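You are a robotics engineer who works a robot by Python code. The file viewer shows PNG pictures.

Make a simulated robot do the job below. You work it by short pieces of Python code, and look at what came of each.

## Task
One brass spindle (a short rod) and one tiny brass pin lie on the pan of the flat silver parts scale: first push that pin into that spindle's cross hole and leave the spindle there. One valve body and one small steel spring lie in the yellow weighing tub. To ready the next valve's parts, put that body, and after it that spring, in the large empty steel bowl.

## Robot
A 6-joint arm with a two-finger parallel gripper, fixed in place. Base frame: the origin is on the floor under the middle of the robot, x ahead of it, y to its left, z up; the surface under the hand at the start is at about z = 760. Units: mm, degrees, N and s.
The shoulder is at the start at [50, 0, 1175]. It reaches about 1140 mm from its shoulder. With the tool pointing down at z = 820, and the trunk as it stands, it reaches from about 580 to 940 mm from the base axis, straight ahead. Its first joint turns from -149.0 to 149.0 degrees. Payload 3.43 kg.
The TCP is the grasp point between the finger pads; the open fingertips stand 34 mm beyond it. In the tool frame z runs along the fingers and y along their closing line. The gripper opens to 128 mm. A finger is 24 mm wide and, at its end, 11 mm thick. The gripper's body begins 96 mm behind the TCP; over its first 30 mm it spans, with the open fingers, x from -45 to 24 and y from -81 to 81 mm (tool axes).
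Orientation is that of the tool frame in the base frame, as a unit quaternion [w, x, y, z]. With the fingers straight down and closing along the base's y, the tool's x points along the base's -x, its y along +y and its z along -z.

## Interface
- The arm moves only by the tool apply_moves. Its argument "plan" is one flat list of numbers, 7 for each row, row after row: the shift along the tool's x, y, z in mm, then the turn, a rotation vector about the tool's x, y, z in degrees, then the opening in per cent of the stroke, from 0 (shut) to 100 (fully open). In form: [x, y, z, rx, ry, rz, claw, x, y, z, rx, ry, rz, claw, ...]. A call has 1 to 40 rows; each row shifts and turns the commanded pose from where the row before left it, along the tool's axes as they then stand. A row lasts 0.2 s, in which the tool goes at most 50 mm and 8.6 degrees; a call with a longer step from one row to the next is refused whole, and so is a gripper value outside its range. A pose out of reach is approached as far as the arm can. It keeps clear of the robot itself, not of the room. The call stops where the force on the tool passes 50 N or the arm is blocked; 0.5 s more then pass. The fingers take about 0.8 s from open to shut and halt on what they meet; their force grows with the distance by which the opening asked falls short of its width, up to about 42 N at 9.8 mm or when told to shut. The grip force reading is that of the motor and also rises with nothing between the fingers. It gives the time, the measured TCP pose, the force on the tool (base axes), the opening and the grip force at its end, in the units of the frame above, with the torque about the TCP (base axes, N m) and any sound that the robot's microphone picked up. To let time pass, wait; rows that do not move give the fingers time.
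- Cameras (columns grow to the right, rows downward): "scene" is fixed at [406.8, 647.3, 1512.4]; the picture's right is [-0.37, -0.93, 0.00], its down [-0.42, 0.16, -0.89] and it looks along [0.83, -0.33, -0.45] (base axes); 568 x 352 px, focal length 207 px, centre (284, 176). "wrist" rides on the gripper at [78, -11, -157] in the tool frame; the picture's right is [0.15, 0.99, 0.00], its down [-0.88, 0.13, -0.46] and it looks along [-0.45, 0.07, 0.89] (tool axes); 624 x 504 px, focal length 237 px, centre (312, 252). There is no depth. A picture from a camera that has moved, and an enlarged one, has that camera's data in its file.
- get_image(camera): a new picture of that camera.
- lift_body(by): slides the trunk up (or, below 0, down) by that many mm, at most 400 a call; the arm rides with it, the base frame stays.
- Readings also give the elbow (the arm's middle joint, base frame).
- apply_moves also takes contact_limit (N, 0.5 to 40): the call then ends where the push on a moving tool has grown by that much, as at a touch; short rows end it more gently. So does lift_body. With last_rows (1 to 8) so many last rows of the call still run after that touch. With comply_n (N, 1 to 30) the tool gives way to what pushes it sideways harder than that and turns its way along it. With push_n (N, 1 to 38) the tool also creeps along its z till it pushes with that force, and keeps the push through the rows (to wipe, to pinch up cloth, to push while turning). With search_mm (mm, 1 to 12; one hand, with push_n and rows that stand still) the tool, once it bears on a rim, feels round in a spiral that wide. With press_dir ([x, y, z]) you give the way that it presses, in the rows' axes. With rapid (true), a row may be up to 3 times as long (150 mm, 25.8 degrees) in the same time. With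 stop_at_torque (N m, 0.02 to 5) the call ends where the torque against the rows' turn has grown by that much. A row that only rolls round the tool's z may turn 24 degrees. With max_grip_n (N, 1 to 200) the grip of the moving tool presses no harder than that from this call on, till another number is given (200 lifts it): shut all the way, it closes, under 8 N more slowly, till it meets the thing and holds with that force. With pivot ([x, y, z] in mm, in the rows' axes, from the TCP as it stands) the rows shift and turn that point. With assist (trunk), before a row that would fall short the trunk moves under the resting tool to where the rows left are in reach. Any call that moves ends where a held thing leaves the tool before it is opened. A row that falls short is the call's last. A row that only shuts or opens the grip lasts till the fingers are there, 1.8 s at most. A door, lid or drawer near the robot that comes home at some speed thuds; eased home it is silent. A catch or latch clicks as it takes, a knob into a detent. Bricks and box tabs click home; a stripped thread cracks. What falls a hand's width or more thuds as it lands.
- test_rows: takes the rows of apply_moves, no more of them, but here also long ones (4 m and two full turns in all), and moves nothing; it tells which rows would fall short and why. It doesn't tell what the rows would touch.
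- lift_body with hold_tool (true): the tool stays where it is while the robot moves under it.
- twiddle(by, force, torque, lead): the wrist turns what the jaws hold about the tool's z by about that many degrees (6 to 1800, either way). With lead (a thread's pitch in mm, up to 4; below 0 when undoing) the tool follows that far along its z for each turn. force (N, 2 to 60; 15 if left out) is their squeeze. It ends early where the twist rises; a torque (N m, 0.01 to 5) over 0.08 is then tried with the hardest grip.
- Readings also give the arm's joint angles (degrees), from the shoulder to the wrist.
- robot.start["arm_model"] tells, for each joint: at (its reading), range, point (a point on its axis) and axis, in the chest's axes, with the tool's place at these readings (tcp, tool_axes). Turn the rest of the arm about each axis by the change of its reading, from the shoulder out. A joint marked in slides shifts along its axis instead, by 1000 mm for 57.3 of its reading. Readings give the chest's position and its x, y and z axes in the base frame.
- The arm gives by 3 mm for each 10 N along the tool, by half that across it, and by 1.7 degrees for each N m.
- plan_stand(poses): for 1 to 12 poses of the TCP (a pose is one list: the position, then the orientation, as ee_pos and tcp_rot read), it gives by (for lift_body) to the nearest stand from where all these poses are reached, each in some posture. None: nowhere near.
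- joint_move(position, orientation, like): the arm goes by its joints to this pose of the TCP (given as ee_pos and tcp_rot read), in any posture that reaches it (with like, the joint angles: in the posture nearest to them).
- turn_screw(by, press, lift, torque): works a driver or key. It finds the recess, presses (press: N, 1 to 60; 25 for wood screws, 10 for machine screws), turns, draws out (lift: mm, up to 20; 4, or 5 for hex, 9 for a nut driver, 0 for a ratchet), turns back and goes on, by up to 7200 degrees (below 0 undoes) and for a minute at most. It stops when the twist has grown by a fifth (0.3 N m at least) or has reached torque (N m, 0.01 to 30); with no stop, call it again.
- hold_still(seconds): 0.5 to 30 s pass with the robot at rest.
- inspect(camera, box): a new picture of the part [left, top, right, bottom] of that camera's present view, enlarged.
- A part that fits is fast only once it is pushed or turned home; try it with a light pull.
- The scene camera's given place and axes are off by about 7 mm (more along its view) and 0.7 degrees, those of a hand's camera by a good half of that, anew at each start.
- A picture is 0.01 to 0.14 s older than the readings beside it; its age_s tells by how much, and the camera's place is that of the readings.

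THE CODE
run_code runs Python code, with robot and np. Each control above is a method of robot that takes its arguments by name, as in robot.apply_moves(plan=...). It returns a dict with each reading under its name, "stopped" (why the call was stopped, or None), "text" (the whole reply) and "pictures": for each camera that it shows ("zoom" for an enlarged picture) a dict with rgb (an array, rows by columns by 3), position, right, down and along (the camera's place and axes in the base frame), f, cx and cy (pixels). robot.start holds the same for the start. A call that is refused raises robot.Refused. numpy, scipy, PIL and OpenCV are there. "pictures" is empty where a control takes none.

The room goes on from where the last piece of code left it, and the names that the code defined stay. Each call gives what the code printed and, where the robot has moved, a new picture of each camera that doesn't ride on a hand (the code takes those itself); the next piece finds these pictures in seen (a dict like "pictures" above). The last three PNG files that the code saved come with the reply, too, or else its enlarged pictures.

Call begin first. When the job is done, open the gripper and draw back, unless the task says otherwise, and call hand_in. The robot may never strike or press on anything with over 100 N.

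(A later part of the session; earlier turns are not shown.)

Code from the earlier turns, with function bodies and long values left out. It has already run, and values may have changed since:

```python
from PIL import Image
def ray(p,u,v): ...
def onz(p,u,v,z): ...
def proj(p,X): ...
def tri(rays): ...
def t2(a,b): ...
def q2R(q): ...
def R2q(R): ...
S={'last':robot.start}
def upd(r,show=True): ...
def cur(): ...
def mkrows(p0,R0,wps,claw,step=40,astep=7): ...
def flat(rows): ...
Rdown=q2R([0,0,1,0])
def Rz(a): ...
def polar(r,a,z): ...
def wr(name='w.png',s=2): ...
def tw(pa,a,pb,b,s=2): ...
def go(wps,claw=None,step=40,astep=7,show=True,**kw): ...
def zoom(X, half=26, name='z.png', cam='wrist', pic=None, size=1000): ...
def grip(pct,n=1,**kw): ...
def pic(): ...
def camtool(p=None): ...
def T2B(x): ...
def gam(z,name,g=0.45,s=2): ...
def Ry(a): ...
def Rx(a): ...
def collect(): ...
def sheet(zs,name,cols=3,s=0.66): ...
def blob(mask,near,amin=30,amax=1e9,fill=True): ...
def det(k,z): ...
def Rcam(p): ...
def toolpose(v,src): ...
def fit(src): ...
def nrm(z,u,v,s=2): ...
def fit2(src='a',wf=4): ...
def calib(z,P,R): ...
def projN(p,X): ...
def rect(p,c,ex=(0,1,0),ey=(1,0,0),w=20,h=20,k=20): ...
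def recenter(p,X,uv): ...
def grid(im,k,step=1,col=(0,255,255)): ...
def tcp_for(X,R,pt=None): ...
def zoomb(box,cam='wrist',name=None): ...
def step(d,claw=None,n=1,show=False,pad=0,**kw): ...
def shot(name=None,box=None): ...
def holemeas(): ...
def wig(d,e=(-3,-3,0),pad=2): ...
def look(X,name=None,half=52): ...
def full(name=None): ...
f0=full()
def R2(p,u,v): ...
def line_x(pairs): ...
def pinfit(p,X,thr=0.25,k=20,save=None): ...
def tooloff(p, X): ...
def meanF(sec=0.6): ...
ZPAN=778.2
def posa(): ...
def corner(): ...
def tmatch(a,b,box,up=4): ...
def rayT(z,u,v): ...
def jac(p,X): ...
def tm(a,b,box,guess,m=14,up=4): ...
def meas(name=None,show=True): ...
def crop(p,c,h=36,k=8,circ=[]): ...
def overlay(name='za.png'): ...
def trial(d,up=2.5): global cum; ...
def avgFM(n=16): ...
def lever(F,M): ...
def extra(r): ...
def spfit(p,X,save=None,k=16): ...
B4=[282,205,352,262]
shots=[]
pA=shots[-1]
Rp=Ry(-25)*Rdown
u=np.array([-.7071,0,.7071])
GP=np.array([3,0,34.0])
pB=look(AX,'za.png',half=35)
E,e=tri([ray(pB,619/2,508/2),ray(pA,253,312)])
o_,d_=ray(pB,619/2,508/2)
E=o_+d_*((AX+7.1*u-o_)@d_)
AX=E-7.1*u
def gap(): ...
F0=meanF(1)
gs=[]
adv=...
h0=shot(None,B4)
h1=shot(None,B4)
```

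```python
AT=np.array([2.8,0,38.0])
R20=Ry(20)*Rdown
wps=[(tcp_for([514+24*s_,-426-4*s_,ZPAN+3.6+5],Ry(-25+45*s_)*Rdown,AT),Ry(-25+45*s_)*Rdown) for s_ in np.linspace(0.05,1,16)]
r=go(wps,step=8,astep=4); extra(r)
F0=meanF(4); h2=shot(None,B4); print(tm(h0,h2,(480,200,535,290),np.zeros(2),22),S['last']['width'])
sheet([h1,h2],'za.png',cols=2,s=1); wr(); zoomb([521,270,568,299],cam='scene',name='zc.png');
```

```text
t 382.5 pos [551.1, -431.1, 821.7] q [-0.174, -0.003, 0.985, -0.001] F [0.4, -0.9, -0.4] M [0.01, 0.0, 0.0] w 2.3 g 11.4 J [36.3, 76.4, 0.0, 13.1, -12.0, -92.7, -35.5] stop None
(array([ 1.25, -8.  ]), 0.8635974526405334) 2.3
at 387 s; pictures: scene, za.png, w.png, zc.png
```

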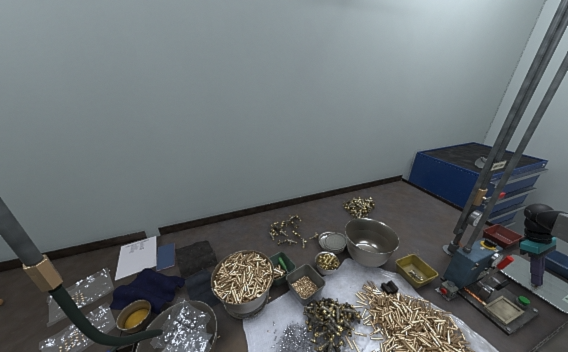

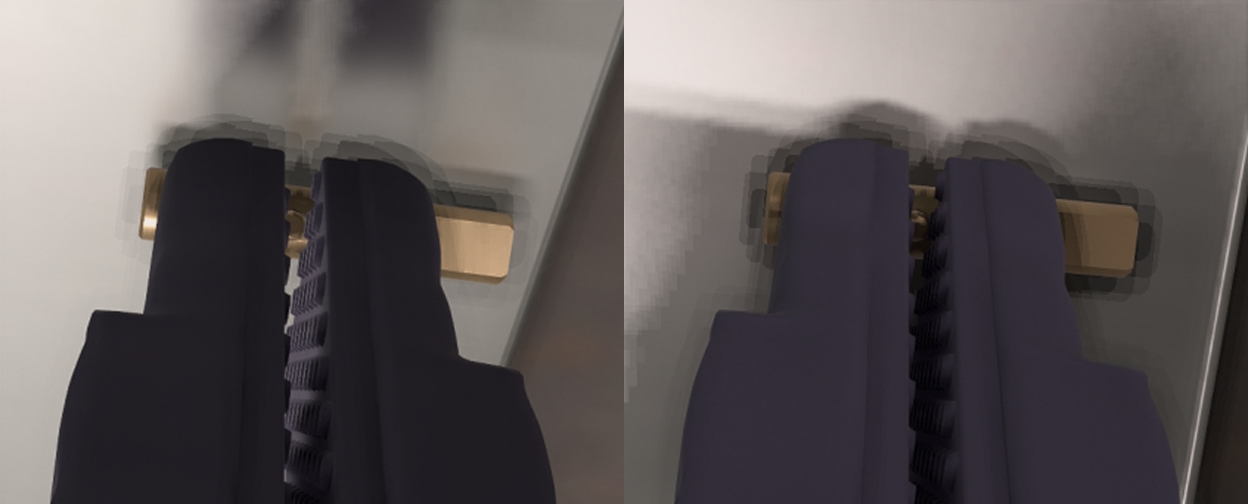

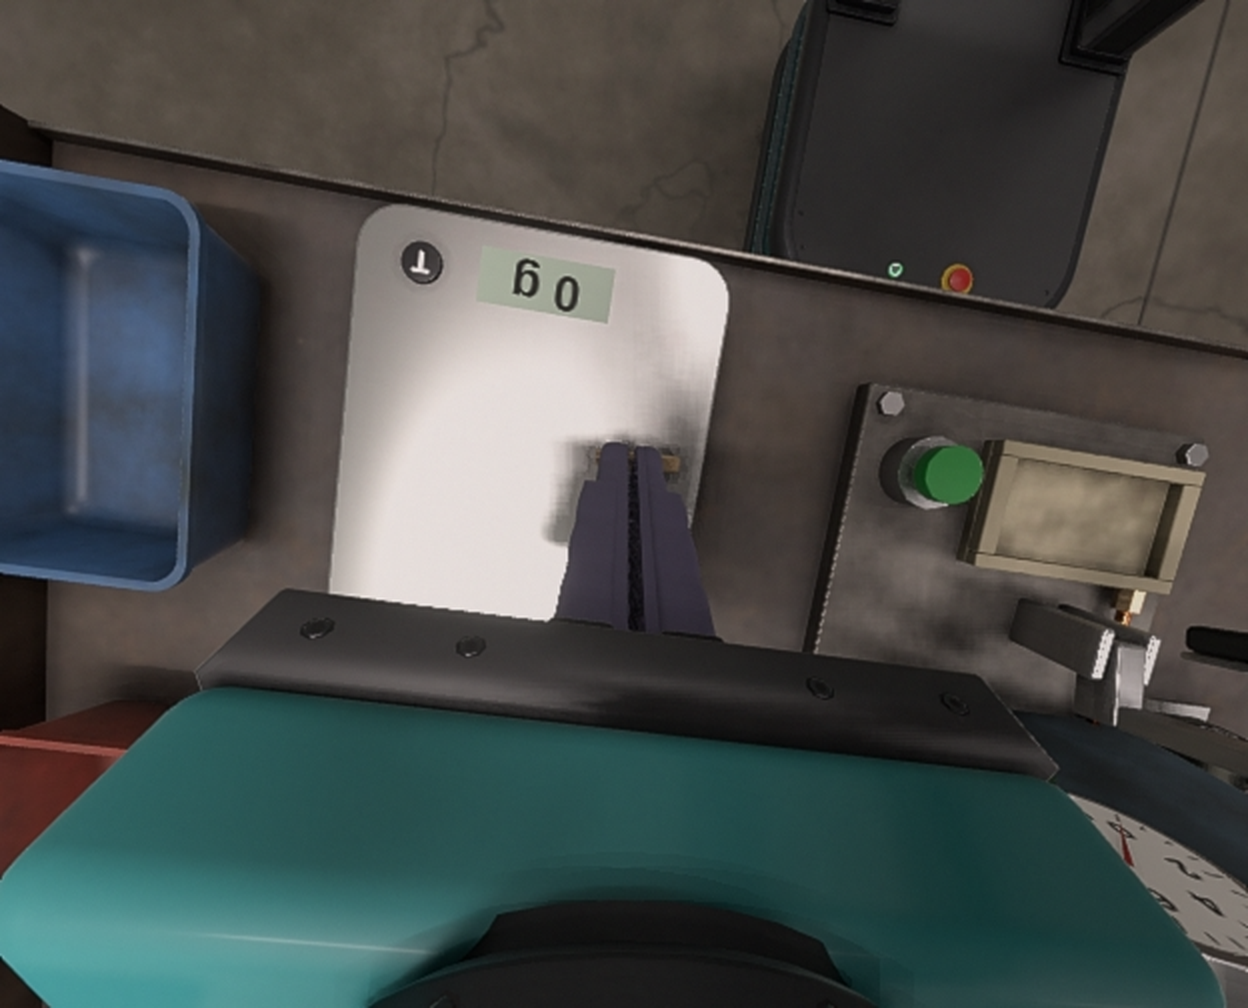

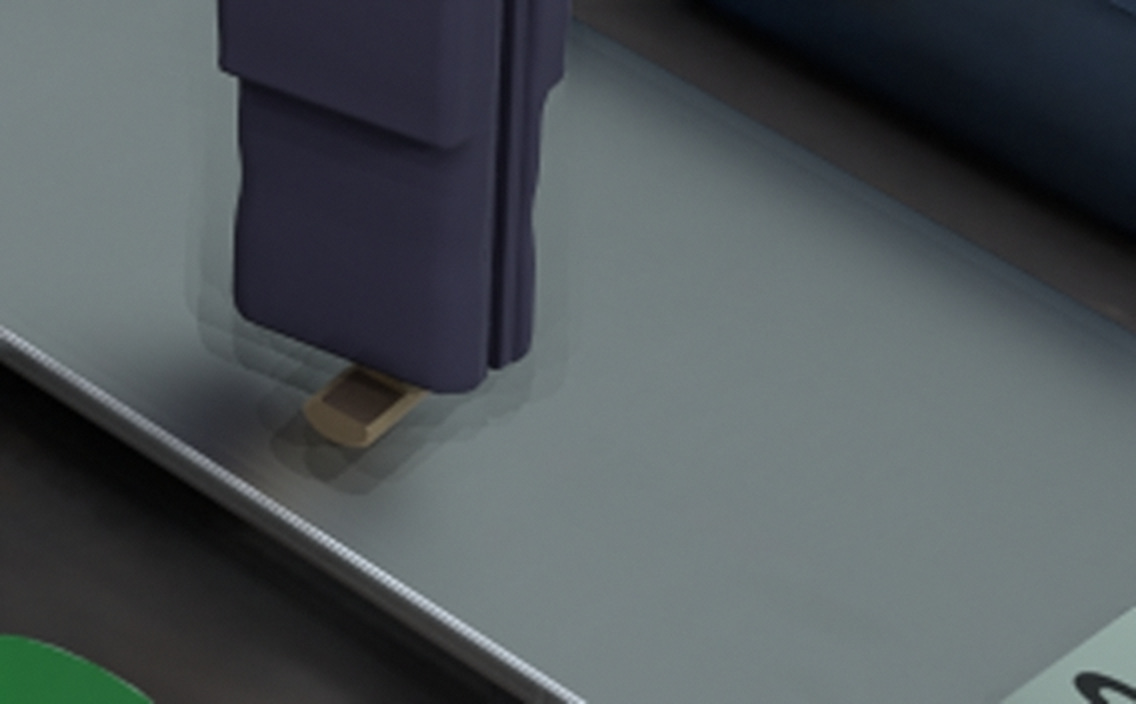

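```python
for i in range(14):
    r=step([0,0,-1 if i<3 else -.5]); extra(r); F=meanF(); print(S['last']['ee_pos'],F)
    if F[2]>0.9: break
r=grip(9,2); extra(r); meanF(1); shot('za.png',B4)
r=step([0,0,10],n=8); r=step([8,0,25],n=3); meanF(3)
fin=look([538,-430,785],'zb.png',half=35); zoomb([521,270,568,299],cam='scene',name='zc.png');
```

```text
[551.4, -432.0, 822.3] [-0.08  0.1   0.02]
[550.3, -432.3, 821.0] [-0.07  0.22 -0.42]
[551.1, -430.9, 818.6] [-0.04 -0.08 -0.3 ]
[551.2, -430.9, 818.6] [-0.01 -0.12  0.09]
[551.5, -432.2, 818.7] [0.34 0.11 0.  ]
[551.5, -432.2, 818.7] [-0.03  0.02  0.06]
[551.2, -432.0, 816.9] [ 0.18 -0.2  -0.2 ]
[551.2, -432.0, 817.0] [0.22 0.11 0.15]
[551.5, -430.9, 817.0] [0.05 0.1  0.52]
[551.5, -430.9, 817.0] [-0.19  0.01  0.9 ]
[551.4, -430.9, 817.0] [0.01 0.17 2.52]
t 398.4 pos [551.4, -431.0, 816.7] q [-0.176, -0.004, 0.984, -0.003] F [0.0, -0.8, 3.0] M [-0.06, 0.01, 0.01] w 11.1 g 0.6 J [36.3, 75.9, 0.0, 13.2, -12.1, -92.1, -35.4] stop None
at 406 s; pictures: scene, za.png, zb.png, zc.png
```

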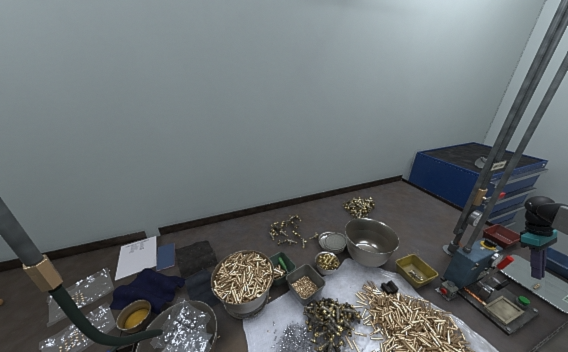

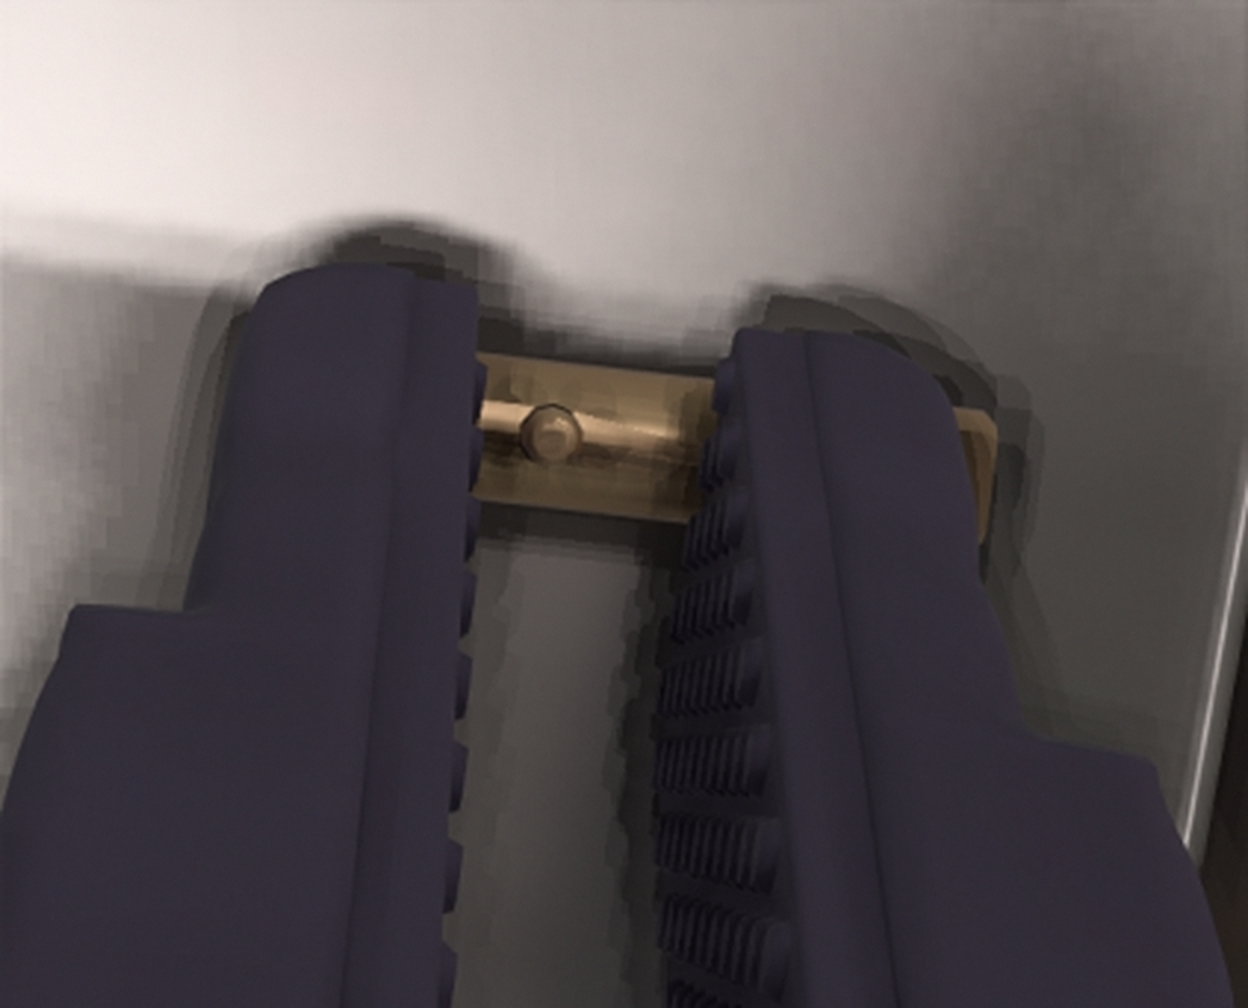

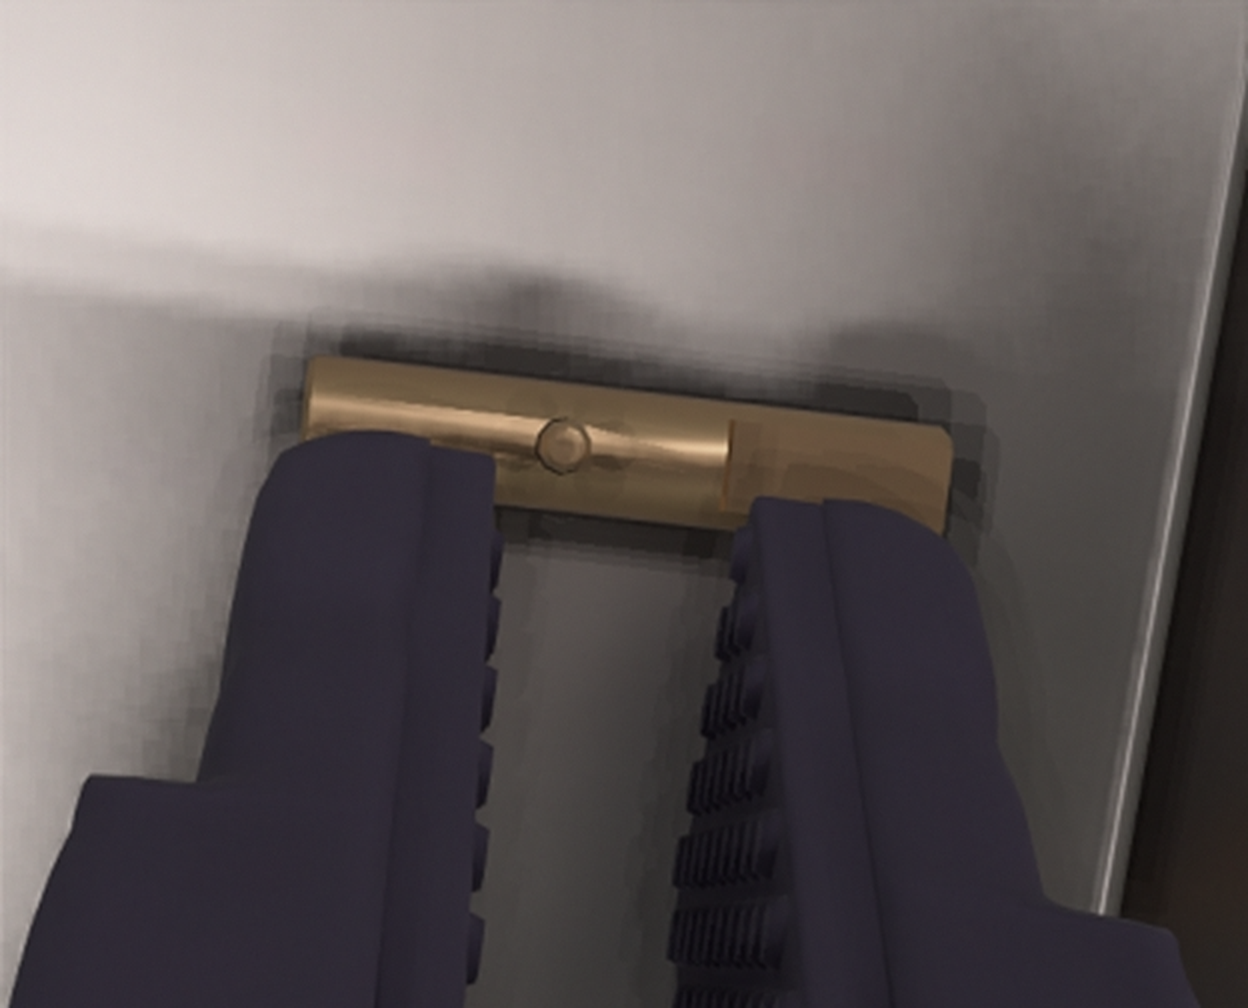

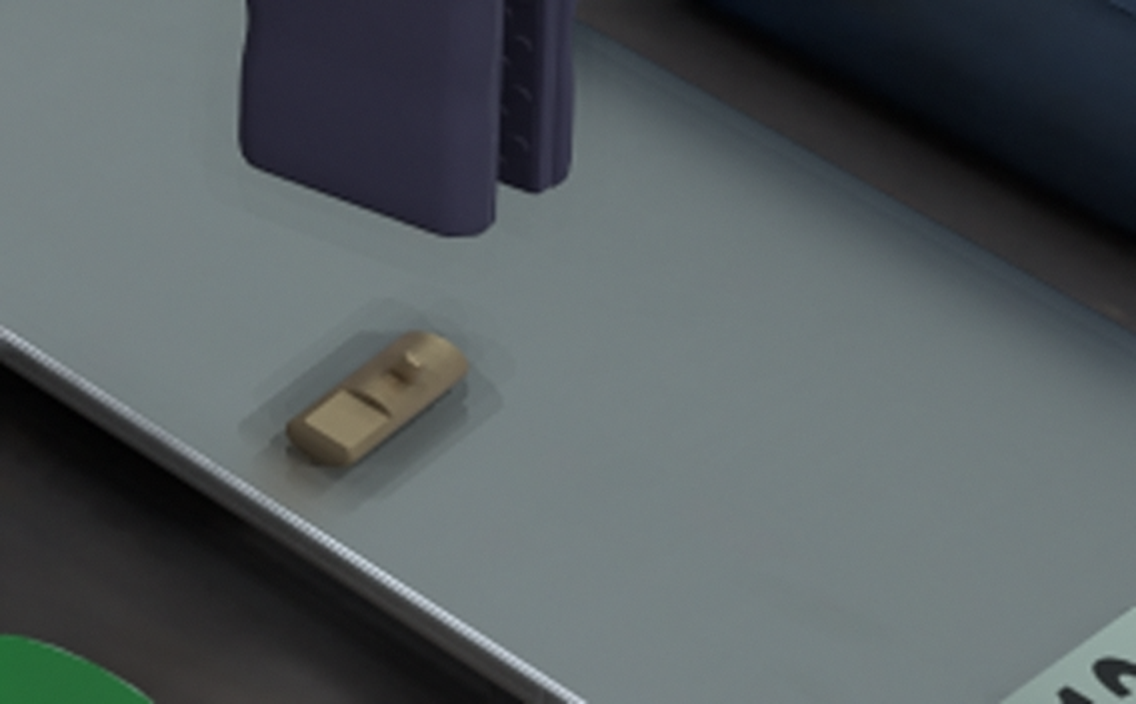

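```python
r=go([([555,-450,895],Ry(10)*Rdown),([539,-655,890],Rdown)],claw=3,step=25,astep=5,max_grip_n=200)
r=go([([539,-652,812],Rdown)],step=15,contact_limit=4)
if not r['stopped']:
    r=go([([539,-606,812],Rdown)],step=4,contact_limit=4)
    r=go([([539,-622,815],Rdown),([539,-630,890],Rdown)],step=15)
    r=go([([584.9,-545.7,900],Ry(10)*Rdown)],claw=60,step=20,astep=4); meanF()
f4=full(); Image.fromarray(np.hstack([f0['rgb'],f4['rgb']])).save('w.png')
```

```text
t 408.7 pos [538.8, -653.9, 889.7] q [0.0, 0.001, 1.0, -0.001] F [-0.4, -1.8, -0.3] M [-0.01, 0.02, -0.01] w 4.6 g 0.1 J [53.3, 83.5, 0.0, 17.3, 0.0, -83.4, -53.2] stop None
t 412.2 pos [538.1, -652.0, 812.5] q [0.0, 0.001, 1.0, -0.002] F [-1.2, -0.3, -0.1] M [-0.01, 0.03, 0.03] w 4.6 g 0.1 J [53.2, 78.1, 0.0, 17.9, -0.1, -78.0, -53.1] stop None
t 415.0 pos [538.7, -608.1, 812.2] q [0.001, 0.001, 1.0, 0.002] F [-0.9, -0.3, 0.6] M [-0.02, -0.01, -0.02] w 4.6 g 0.1 J [51.2, 77.7, 0.0, 16.0, 0.3, -77.7, -51.2] stop None
t 416.8 pos [538.1, -627.8, 889.8] q [0.001, 0.001, 1.0, 0.002] F [0.4, 0.4, 0.2] M [0.02, 0.01, 0.02] w 4.6 g 0.1 J [52.2, 83.3, 0.0, 16.2, 0.3, -83.3, -52.1] stop None
t 418.4 pos [586.4, -546.8, 900.5] q [-0.088, -0.004, 0.996, -0.001] F [0.4, 0.1, -1.3] M [0.0, -0.01, 0.02] w 76.6 g 0.1 J [43.4, 83.8, 0.0, 16.1, -7.1, -91.1, -43.4] stop None
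at 419 s; pictures: scene, w.png
```

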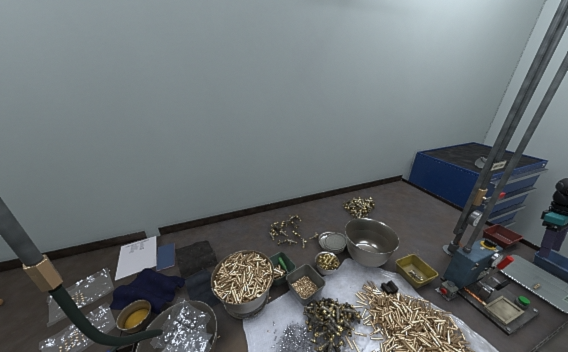

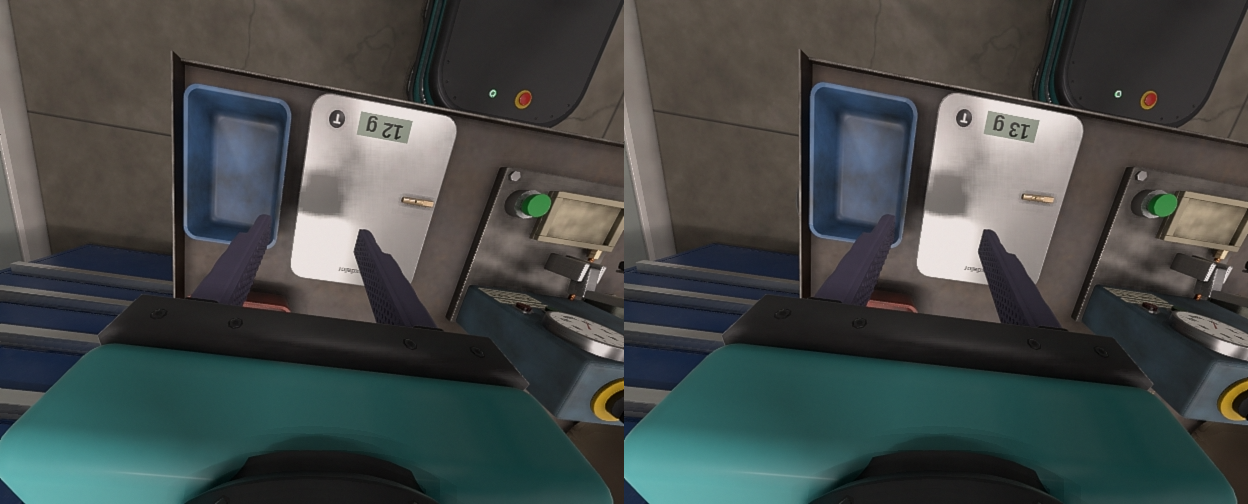

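```python
r=go([([530,-460,1000],Rz(-42)*Rdown),(polar(522,-42,1080),Rz(-42)*Rdown)],claw=60,step=25,astep=5)
if r and np.linalg.norm(np.array(r['ee_pos'])-polar(522,-42,1080))<5:
    r=go([(polar(522,a,1080),Rz(a)*Rdown) for a in np.linspace(-39,-1,15)],step=30,contact_limit=15)
    if r and not r['stopped']:
        r=go([([745,-25,1050],Rdown),([765,-25,930],Rdown)],claw=100,step=25)
BODY=np.array([744,-37,770.])
t1=look(BODY,'za.png'); t1f=full('w.png')
```

```text
t 422.7 pos [438.7, -348.7, 1079.1] q [0.0, 0.36, 0.933, -0.001] F [-0.6, -0.3, 0.2] M [0.0, 0.0, 0.03] w 76.6 g 0.1 J [41.9, 100.5, 0.0, 0.6, -0.1, -100.3, 0.3] stop None
t 438.0 pos [572.6, -8.4, 1079.9] q [-0.001, 0.01, 1.0, -0.002] F [0.0, -0.2, -0.1] M [0.03, 0.01, -0.01] w 76.6 g 0.1 J [0.9, 100.5, 0.0, 0.6, -0.3, -100.5, 0.2] stop None
t 441.1 pos [763.9, -24.6, 930.1] q [0.001, -0.001, 1.0, 0.003] F [0.0, -0.2, -0.4] M [0.03, -0.02, 0.04] w 127.9 g 0.2 J [2.1, 85.8, 0.0, 11.3, 0.4, -85.7, -2.4] stop None
at 442 s; pictures: scene, za.png, w.png
```

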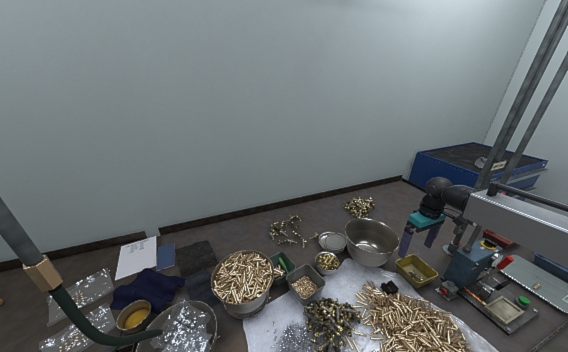

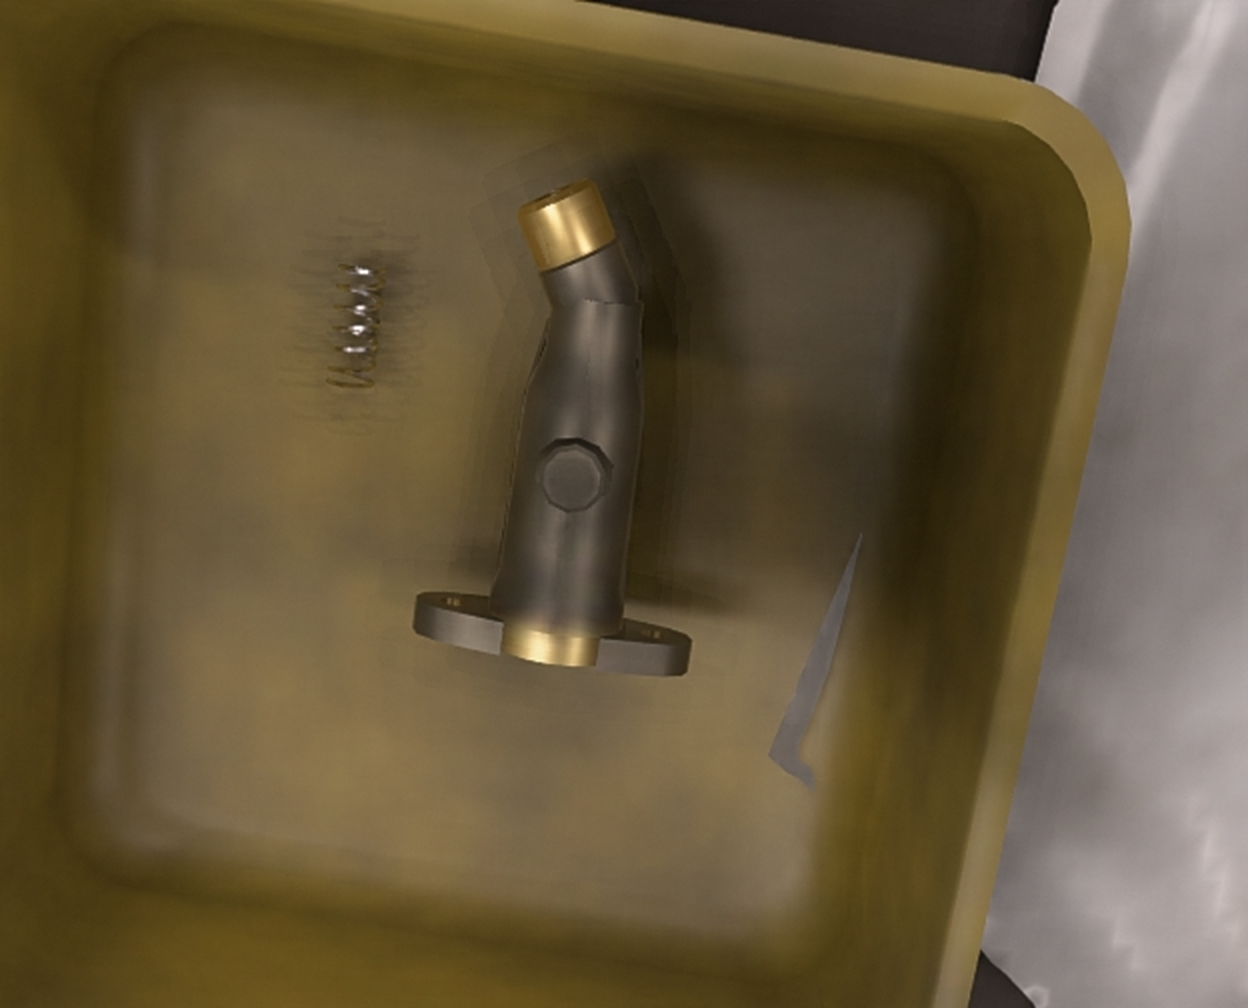

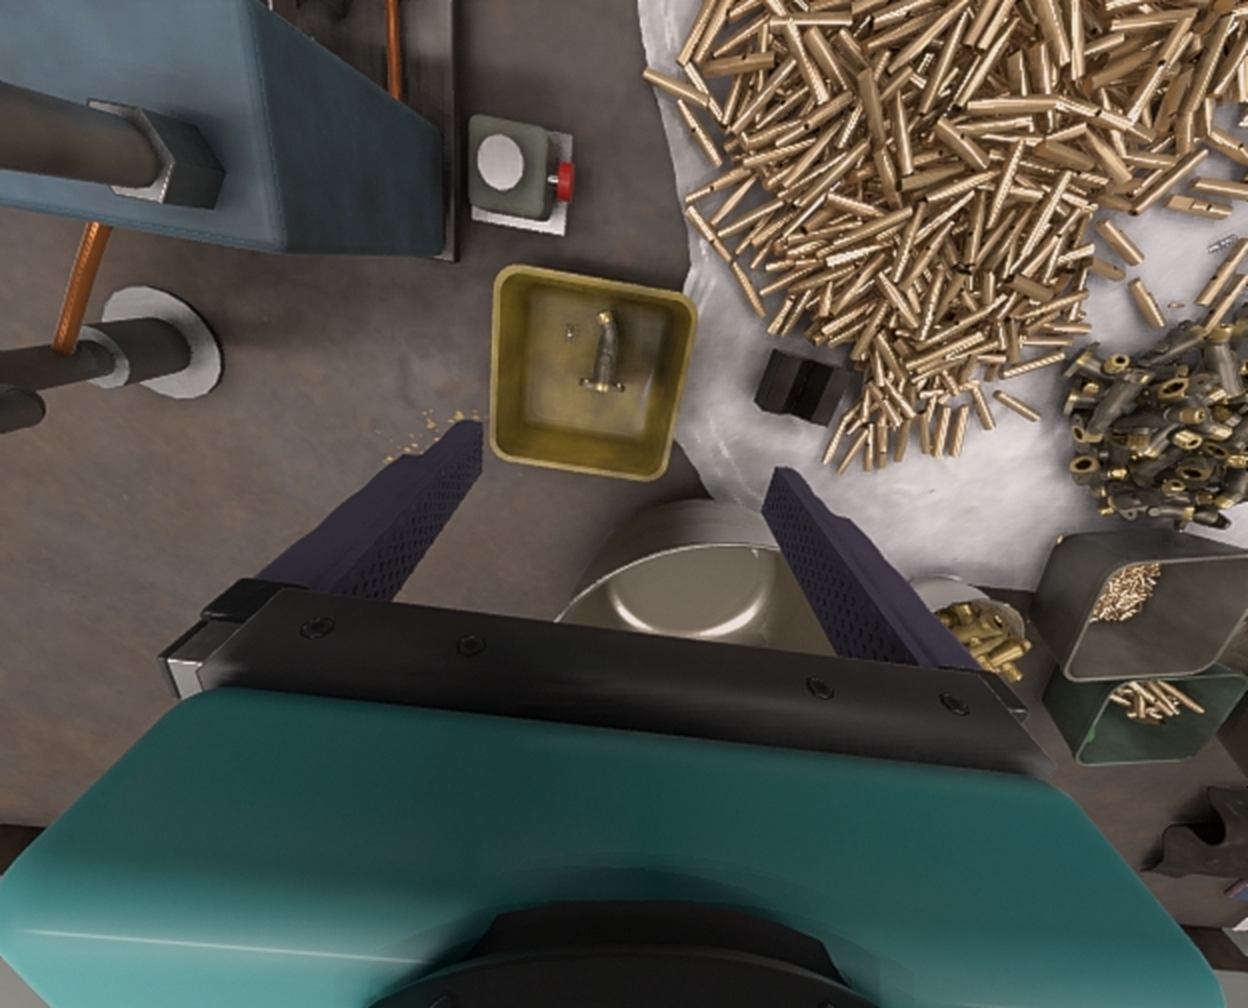

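```python
r=go([([800,10,950],Ry(22)*Rdown)],step=20,astep=5)
t2=look(BODY,'za.png'); t2f=full('w.png')
r=go([([930,50,990],Ry(15)*Rdown)],step=25,astep=5); meanF()
t3f=full('w2.png')
```

```text
NOT MOVED: would fall short: row 4, 5 (row 4: the arm would meet the robot's body; short by 3.0 mm and 1.0 degrees; no clear posture reaches the last pose from here; it does with the tool turned by [10.0, -11.0, -4.0] degrees about the base axes; with assist the robot looks for a place from which the rows are in reach)
NOT MOVED: would fall short: row 7, 8 (row 7: joint 3 at its end (1 is at the shoulder); short by 18.0 mm and 1.0 degrees; no clear posture reaches the last pose from here; it does with the tool turned by [0.0, -30.0, 0.0] degrees about the base axes; with assist the robot looks for a place from which the rows are in reach)
at 443 s; pictures: scene, za.png, w.png, w2.png
```

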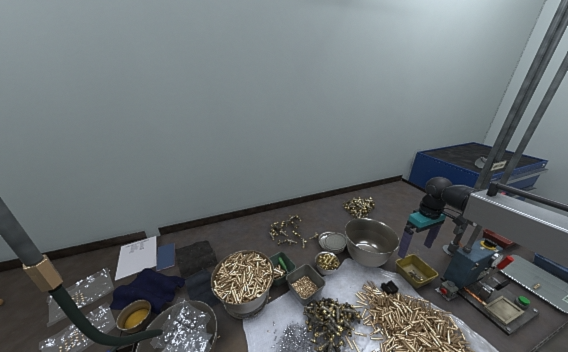

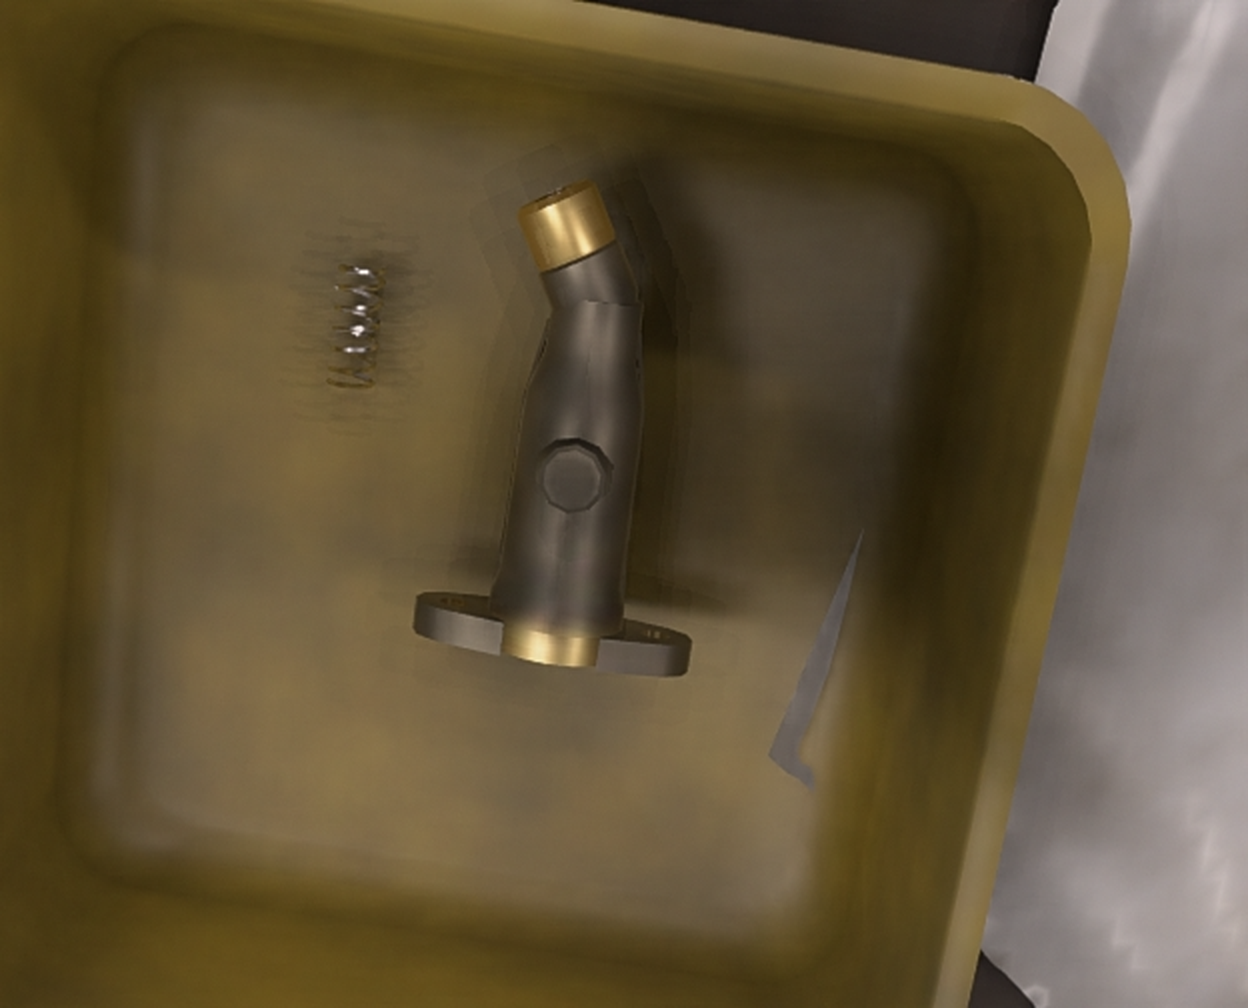

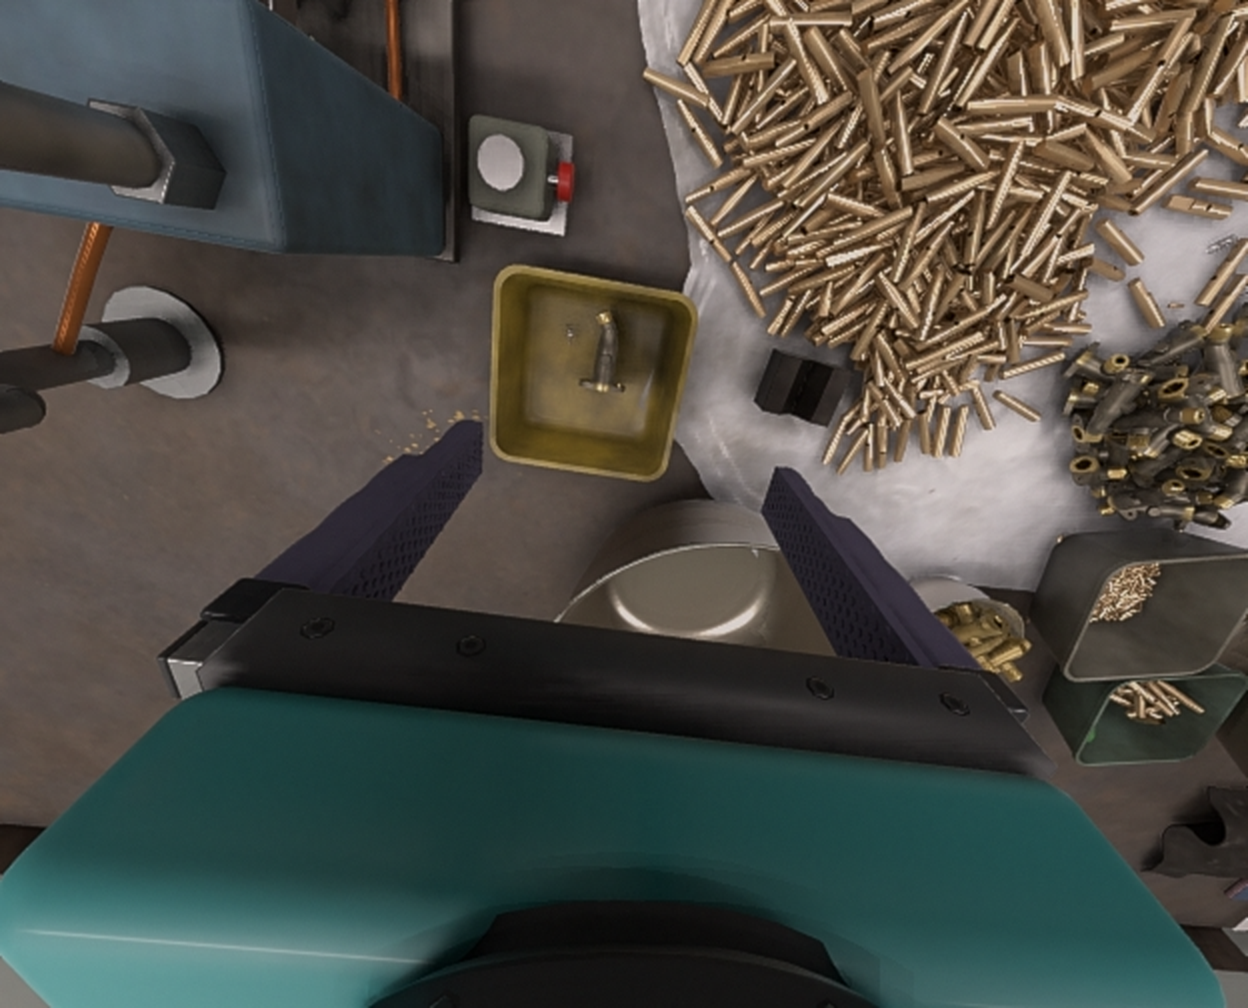

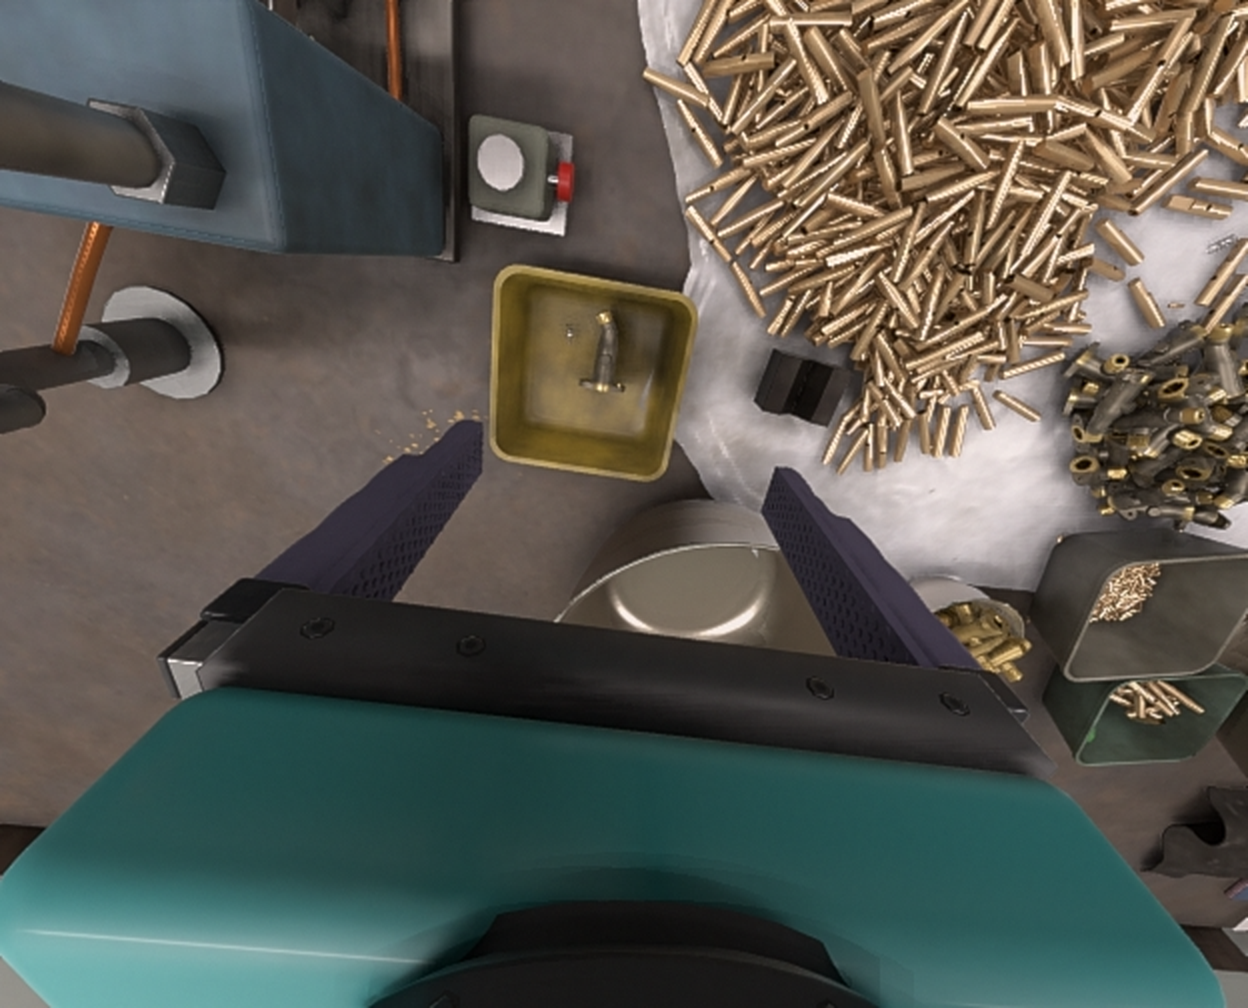

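```python
r=go([([800,10,960],Rdown),([900,40,960],Rdown)],step=25,astep=5)
t2=look(BODY,'za.png'); t2f=full('w.png')
r=go([([935,40,1040],Rdown)],step=25,astep=5); meanF()
t3f=full('w2.png')
```

```text
t 445.0 pos [901.2, 40.1, 960.2] q [-0.002, -0.002, 1.0, -0.001] F [-0.1, 0.6, 1.0] M [0.01, 0.0, -0.03] w 127.9 g 0.1 J [-2.7, 88.4, 0.0, 19.1, -0.1, -88.6, 2.5] stop None
t 446.8 pos [934.9, 38.8, 1039.0] q [0.0, 0.003, 1.0, -0.001] F [0.3, -0.4, 0.4] M [0.0, 0.0, -0.01] w 127.9 g 0.1 J [-2.6, 93.7, 0.0, 21.1, 0.0, -93.8, 2.9] stop None
at 447 s; pictures: scene, za.png, w.png, w2.png
```

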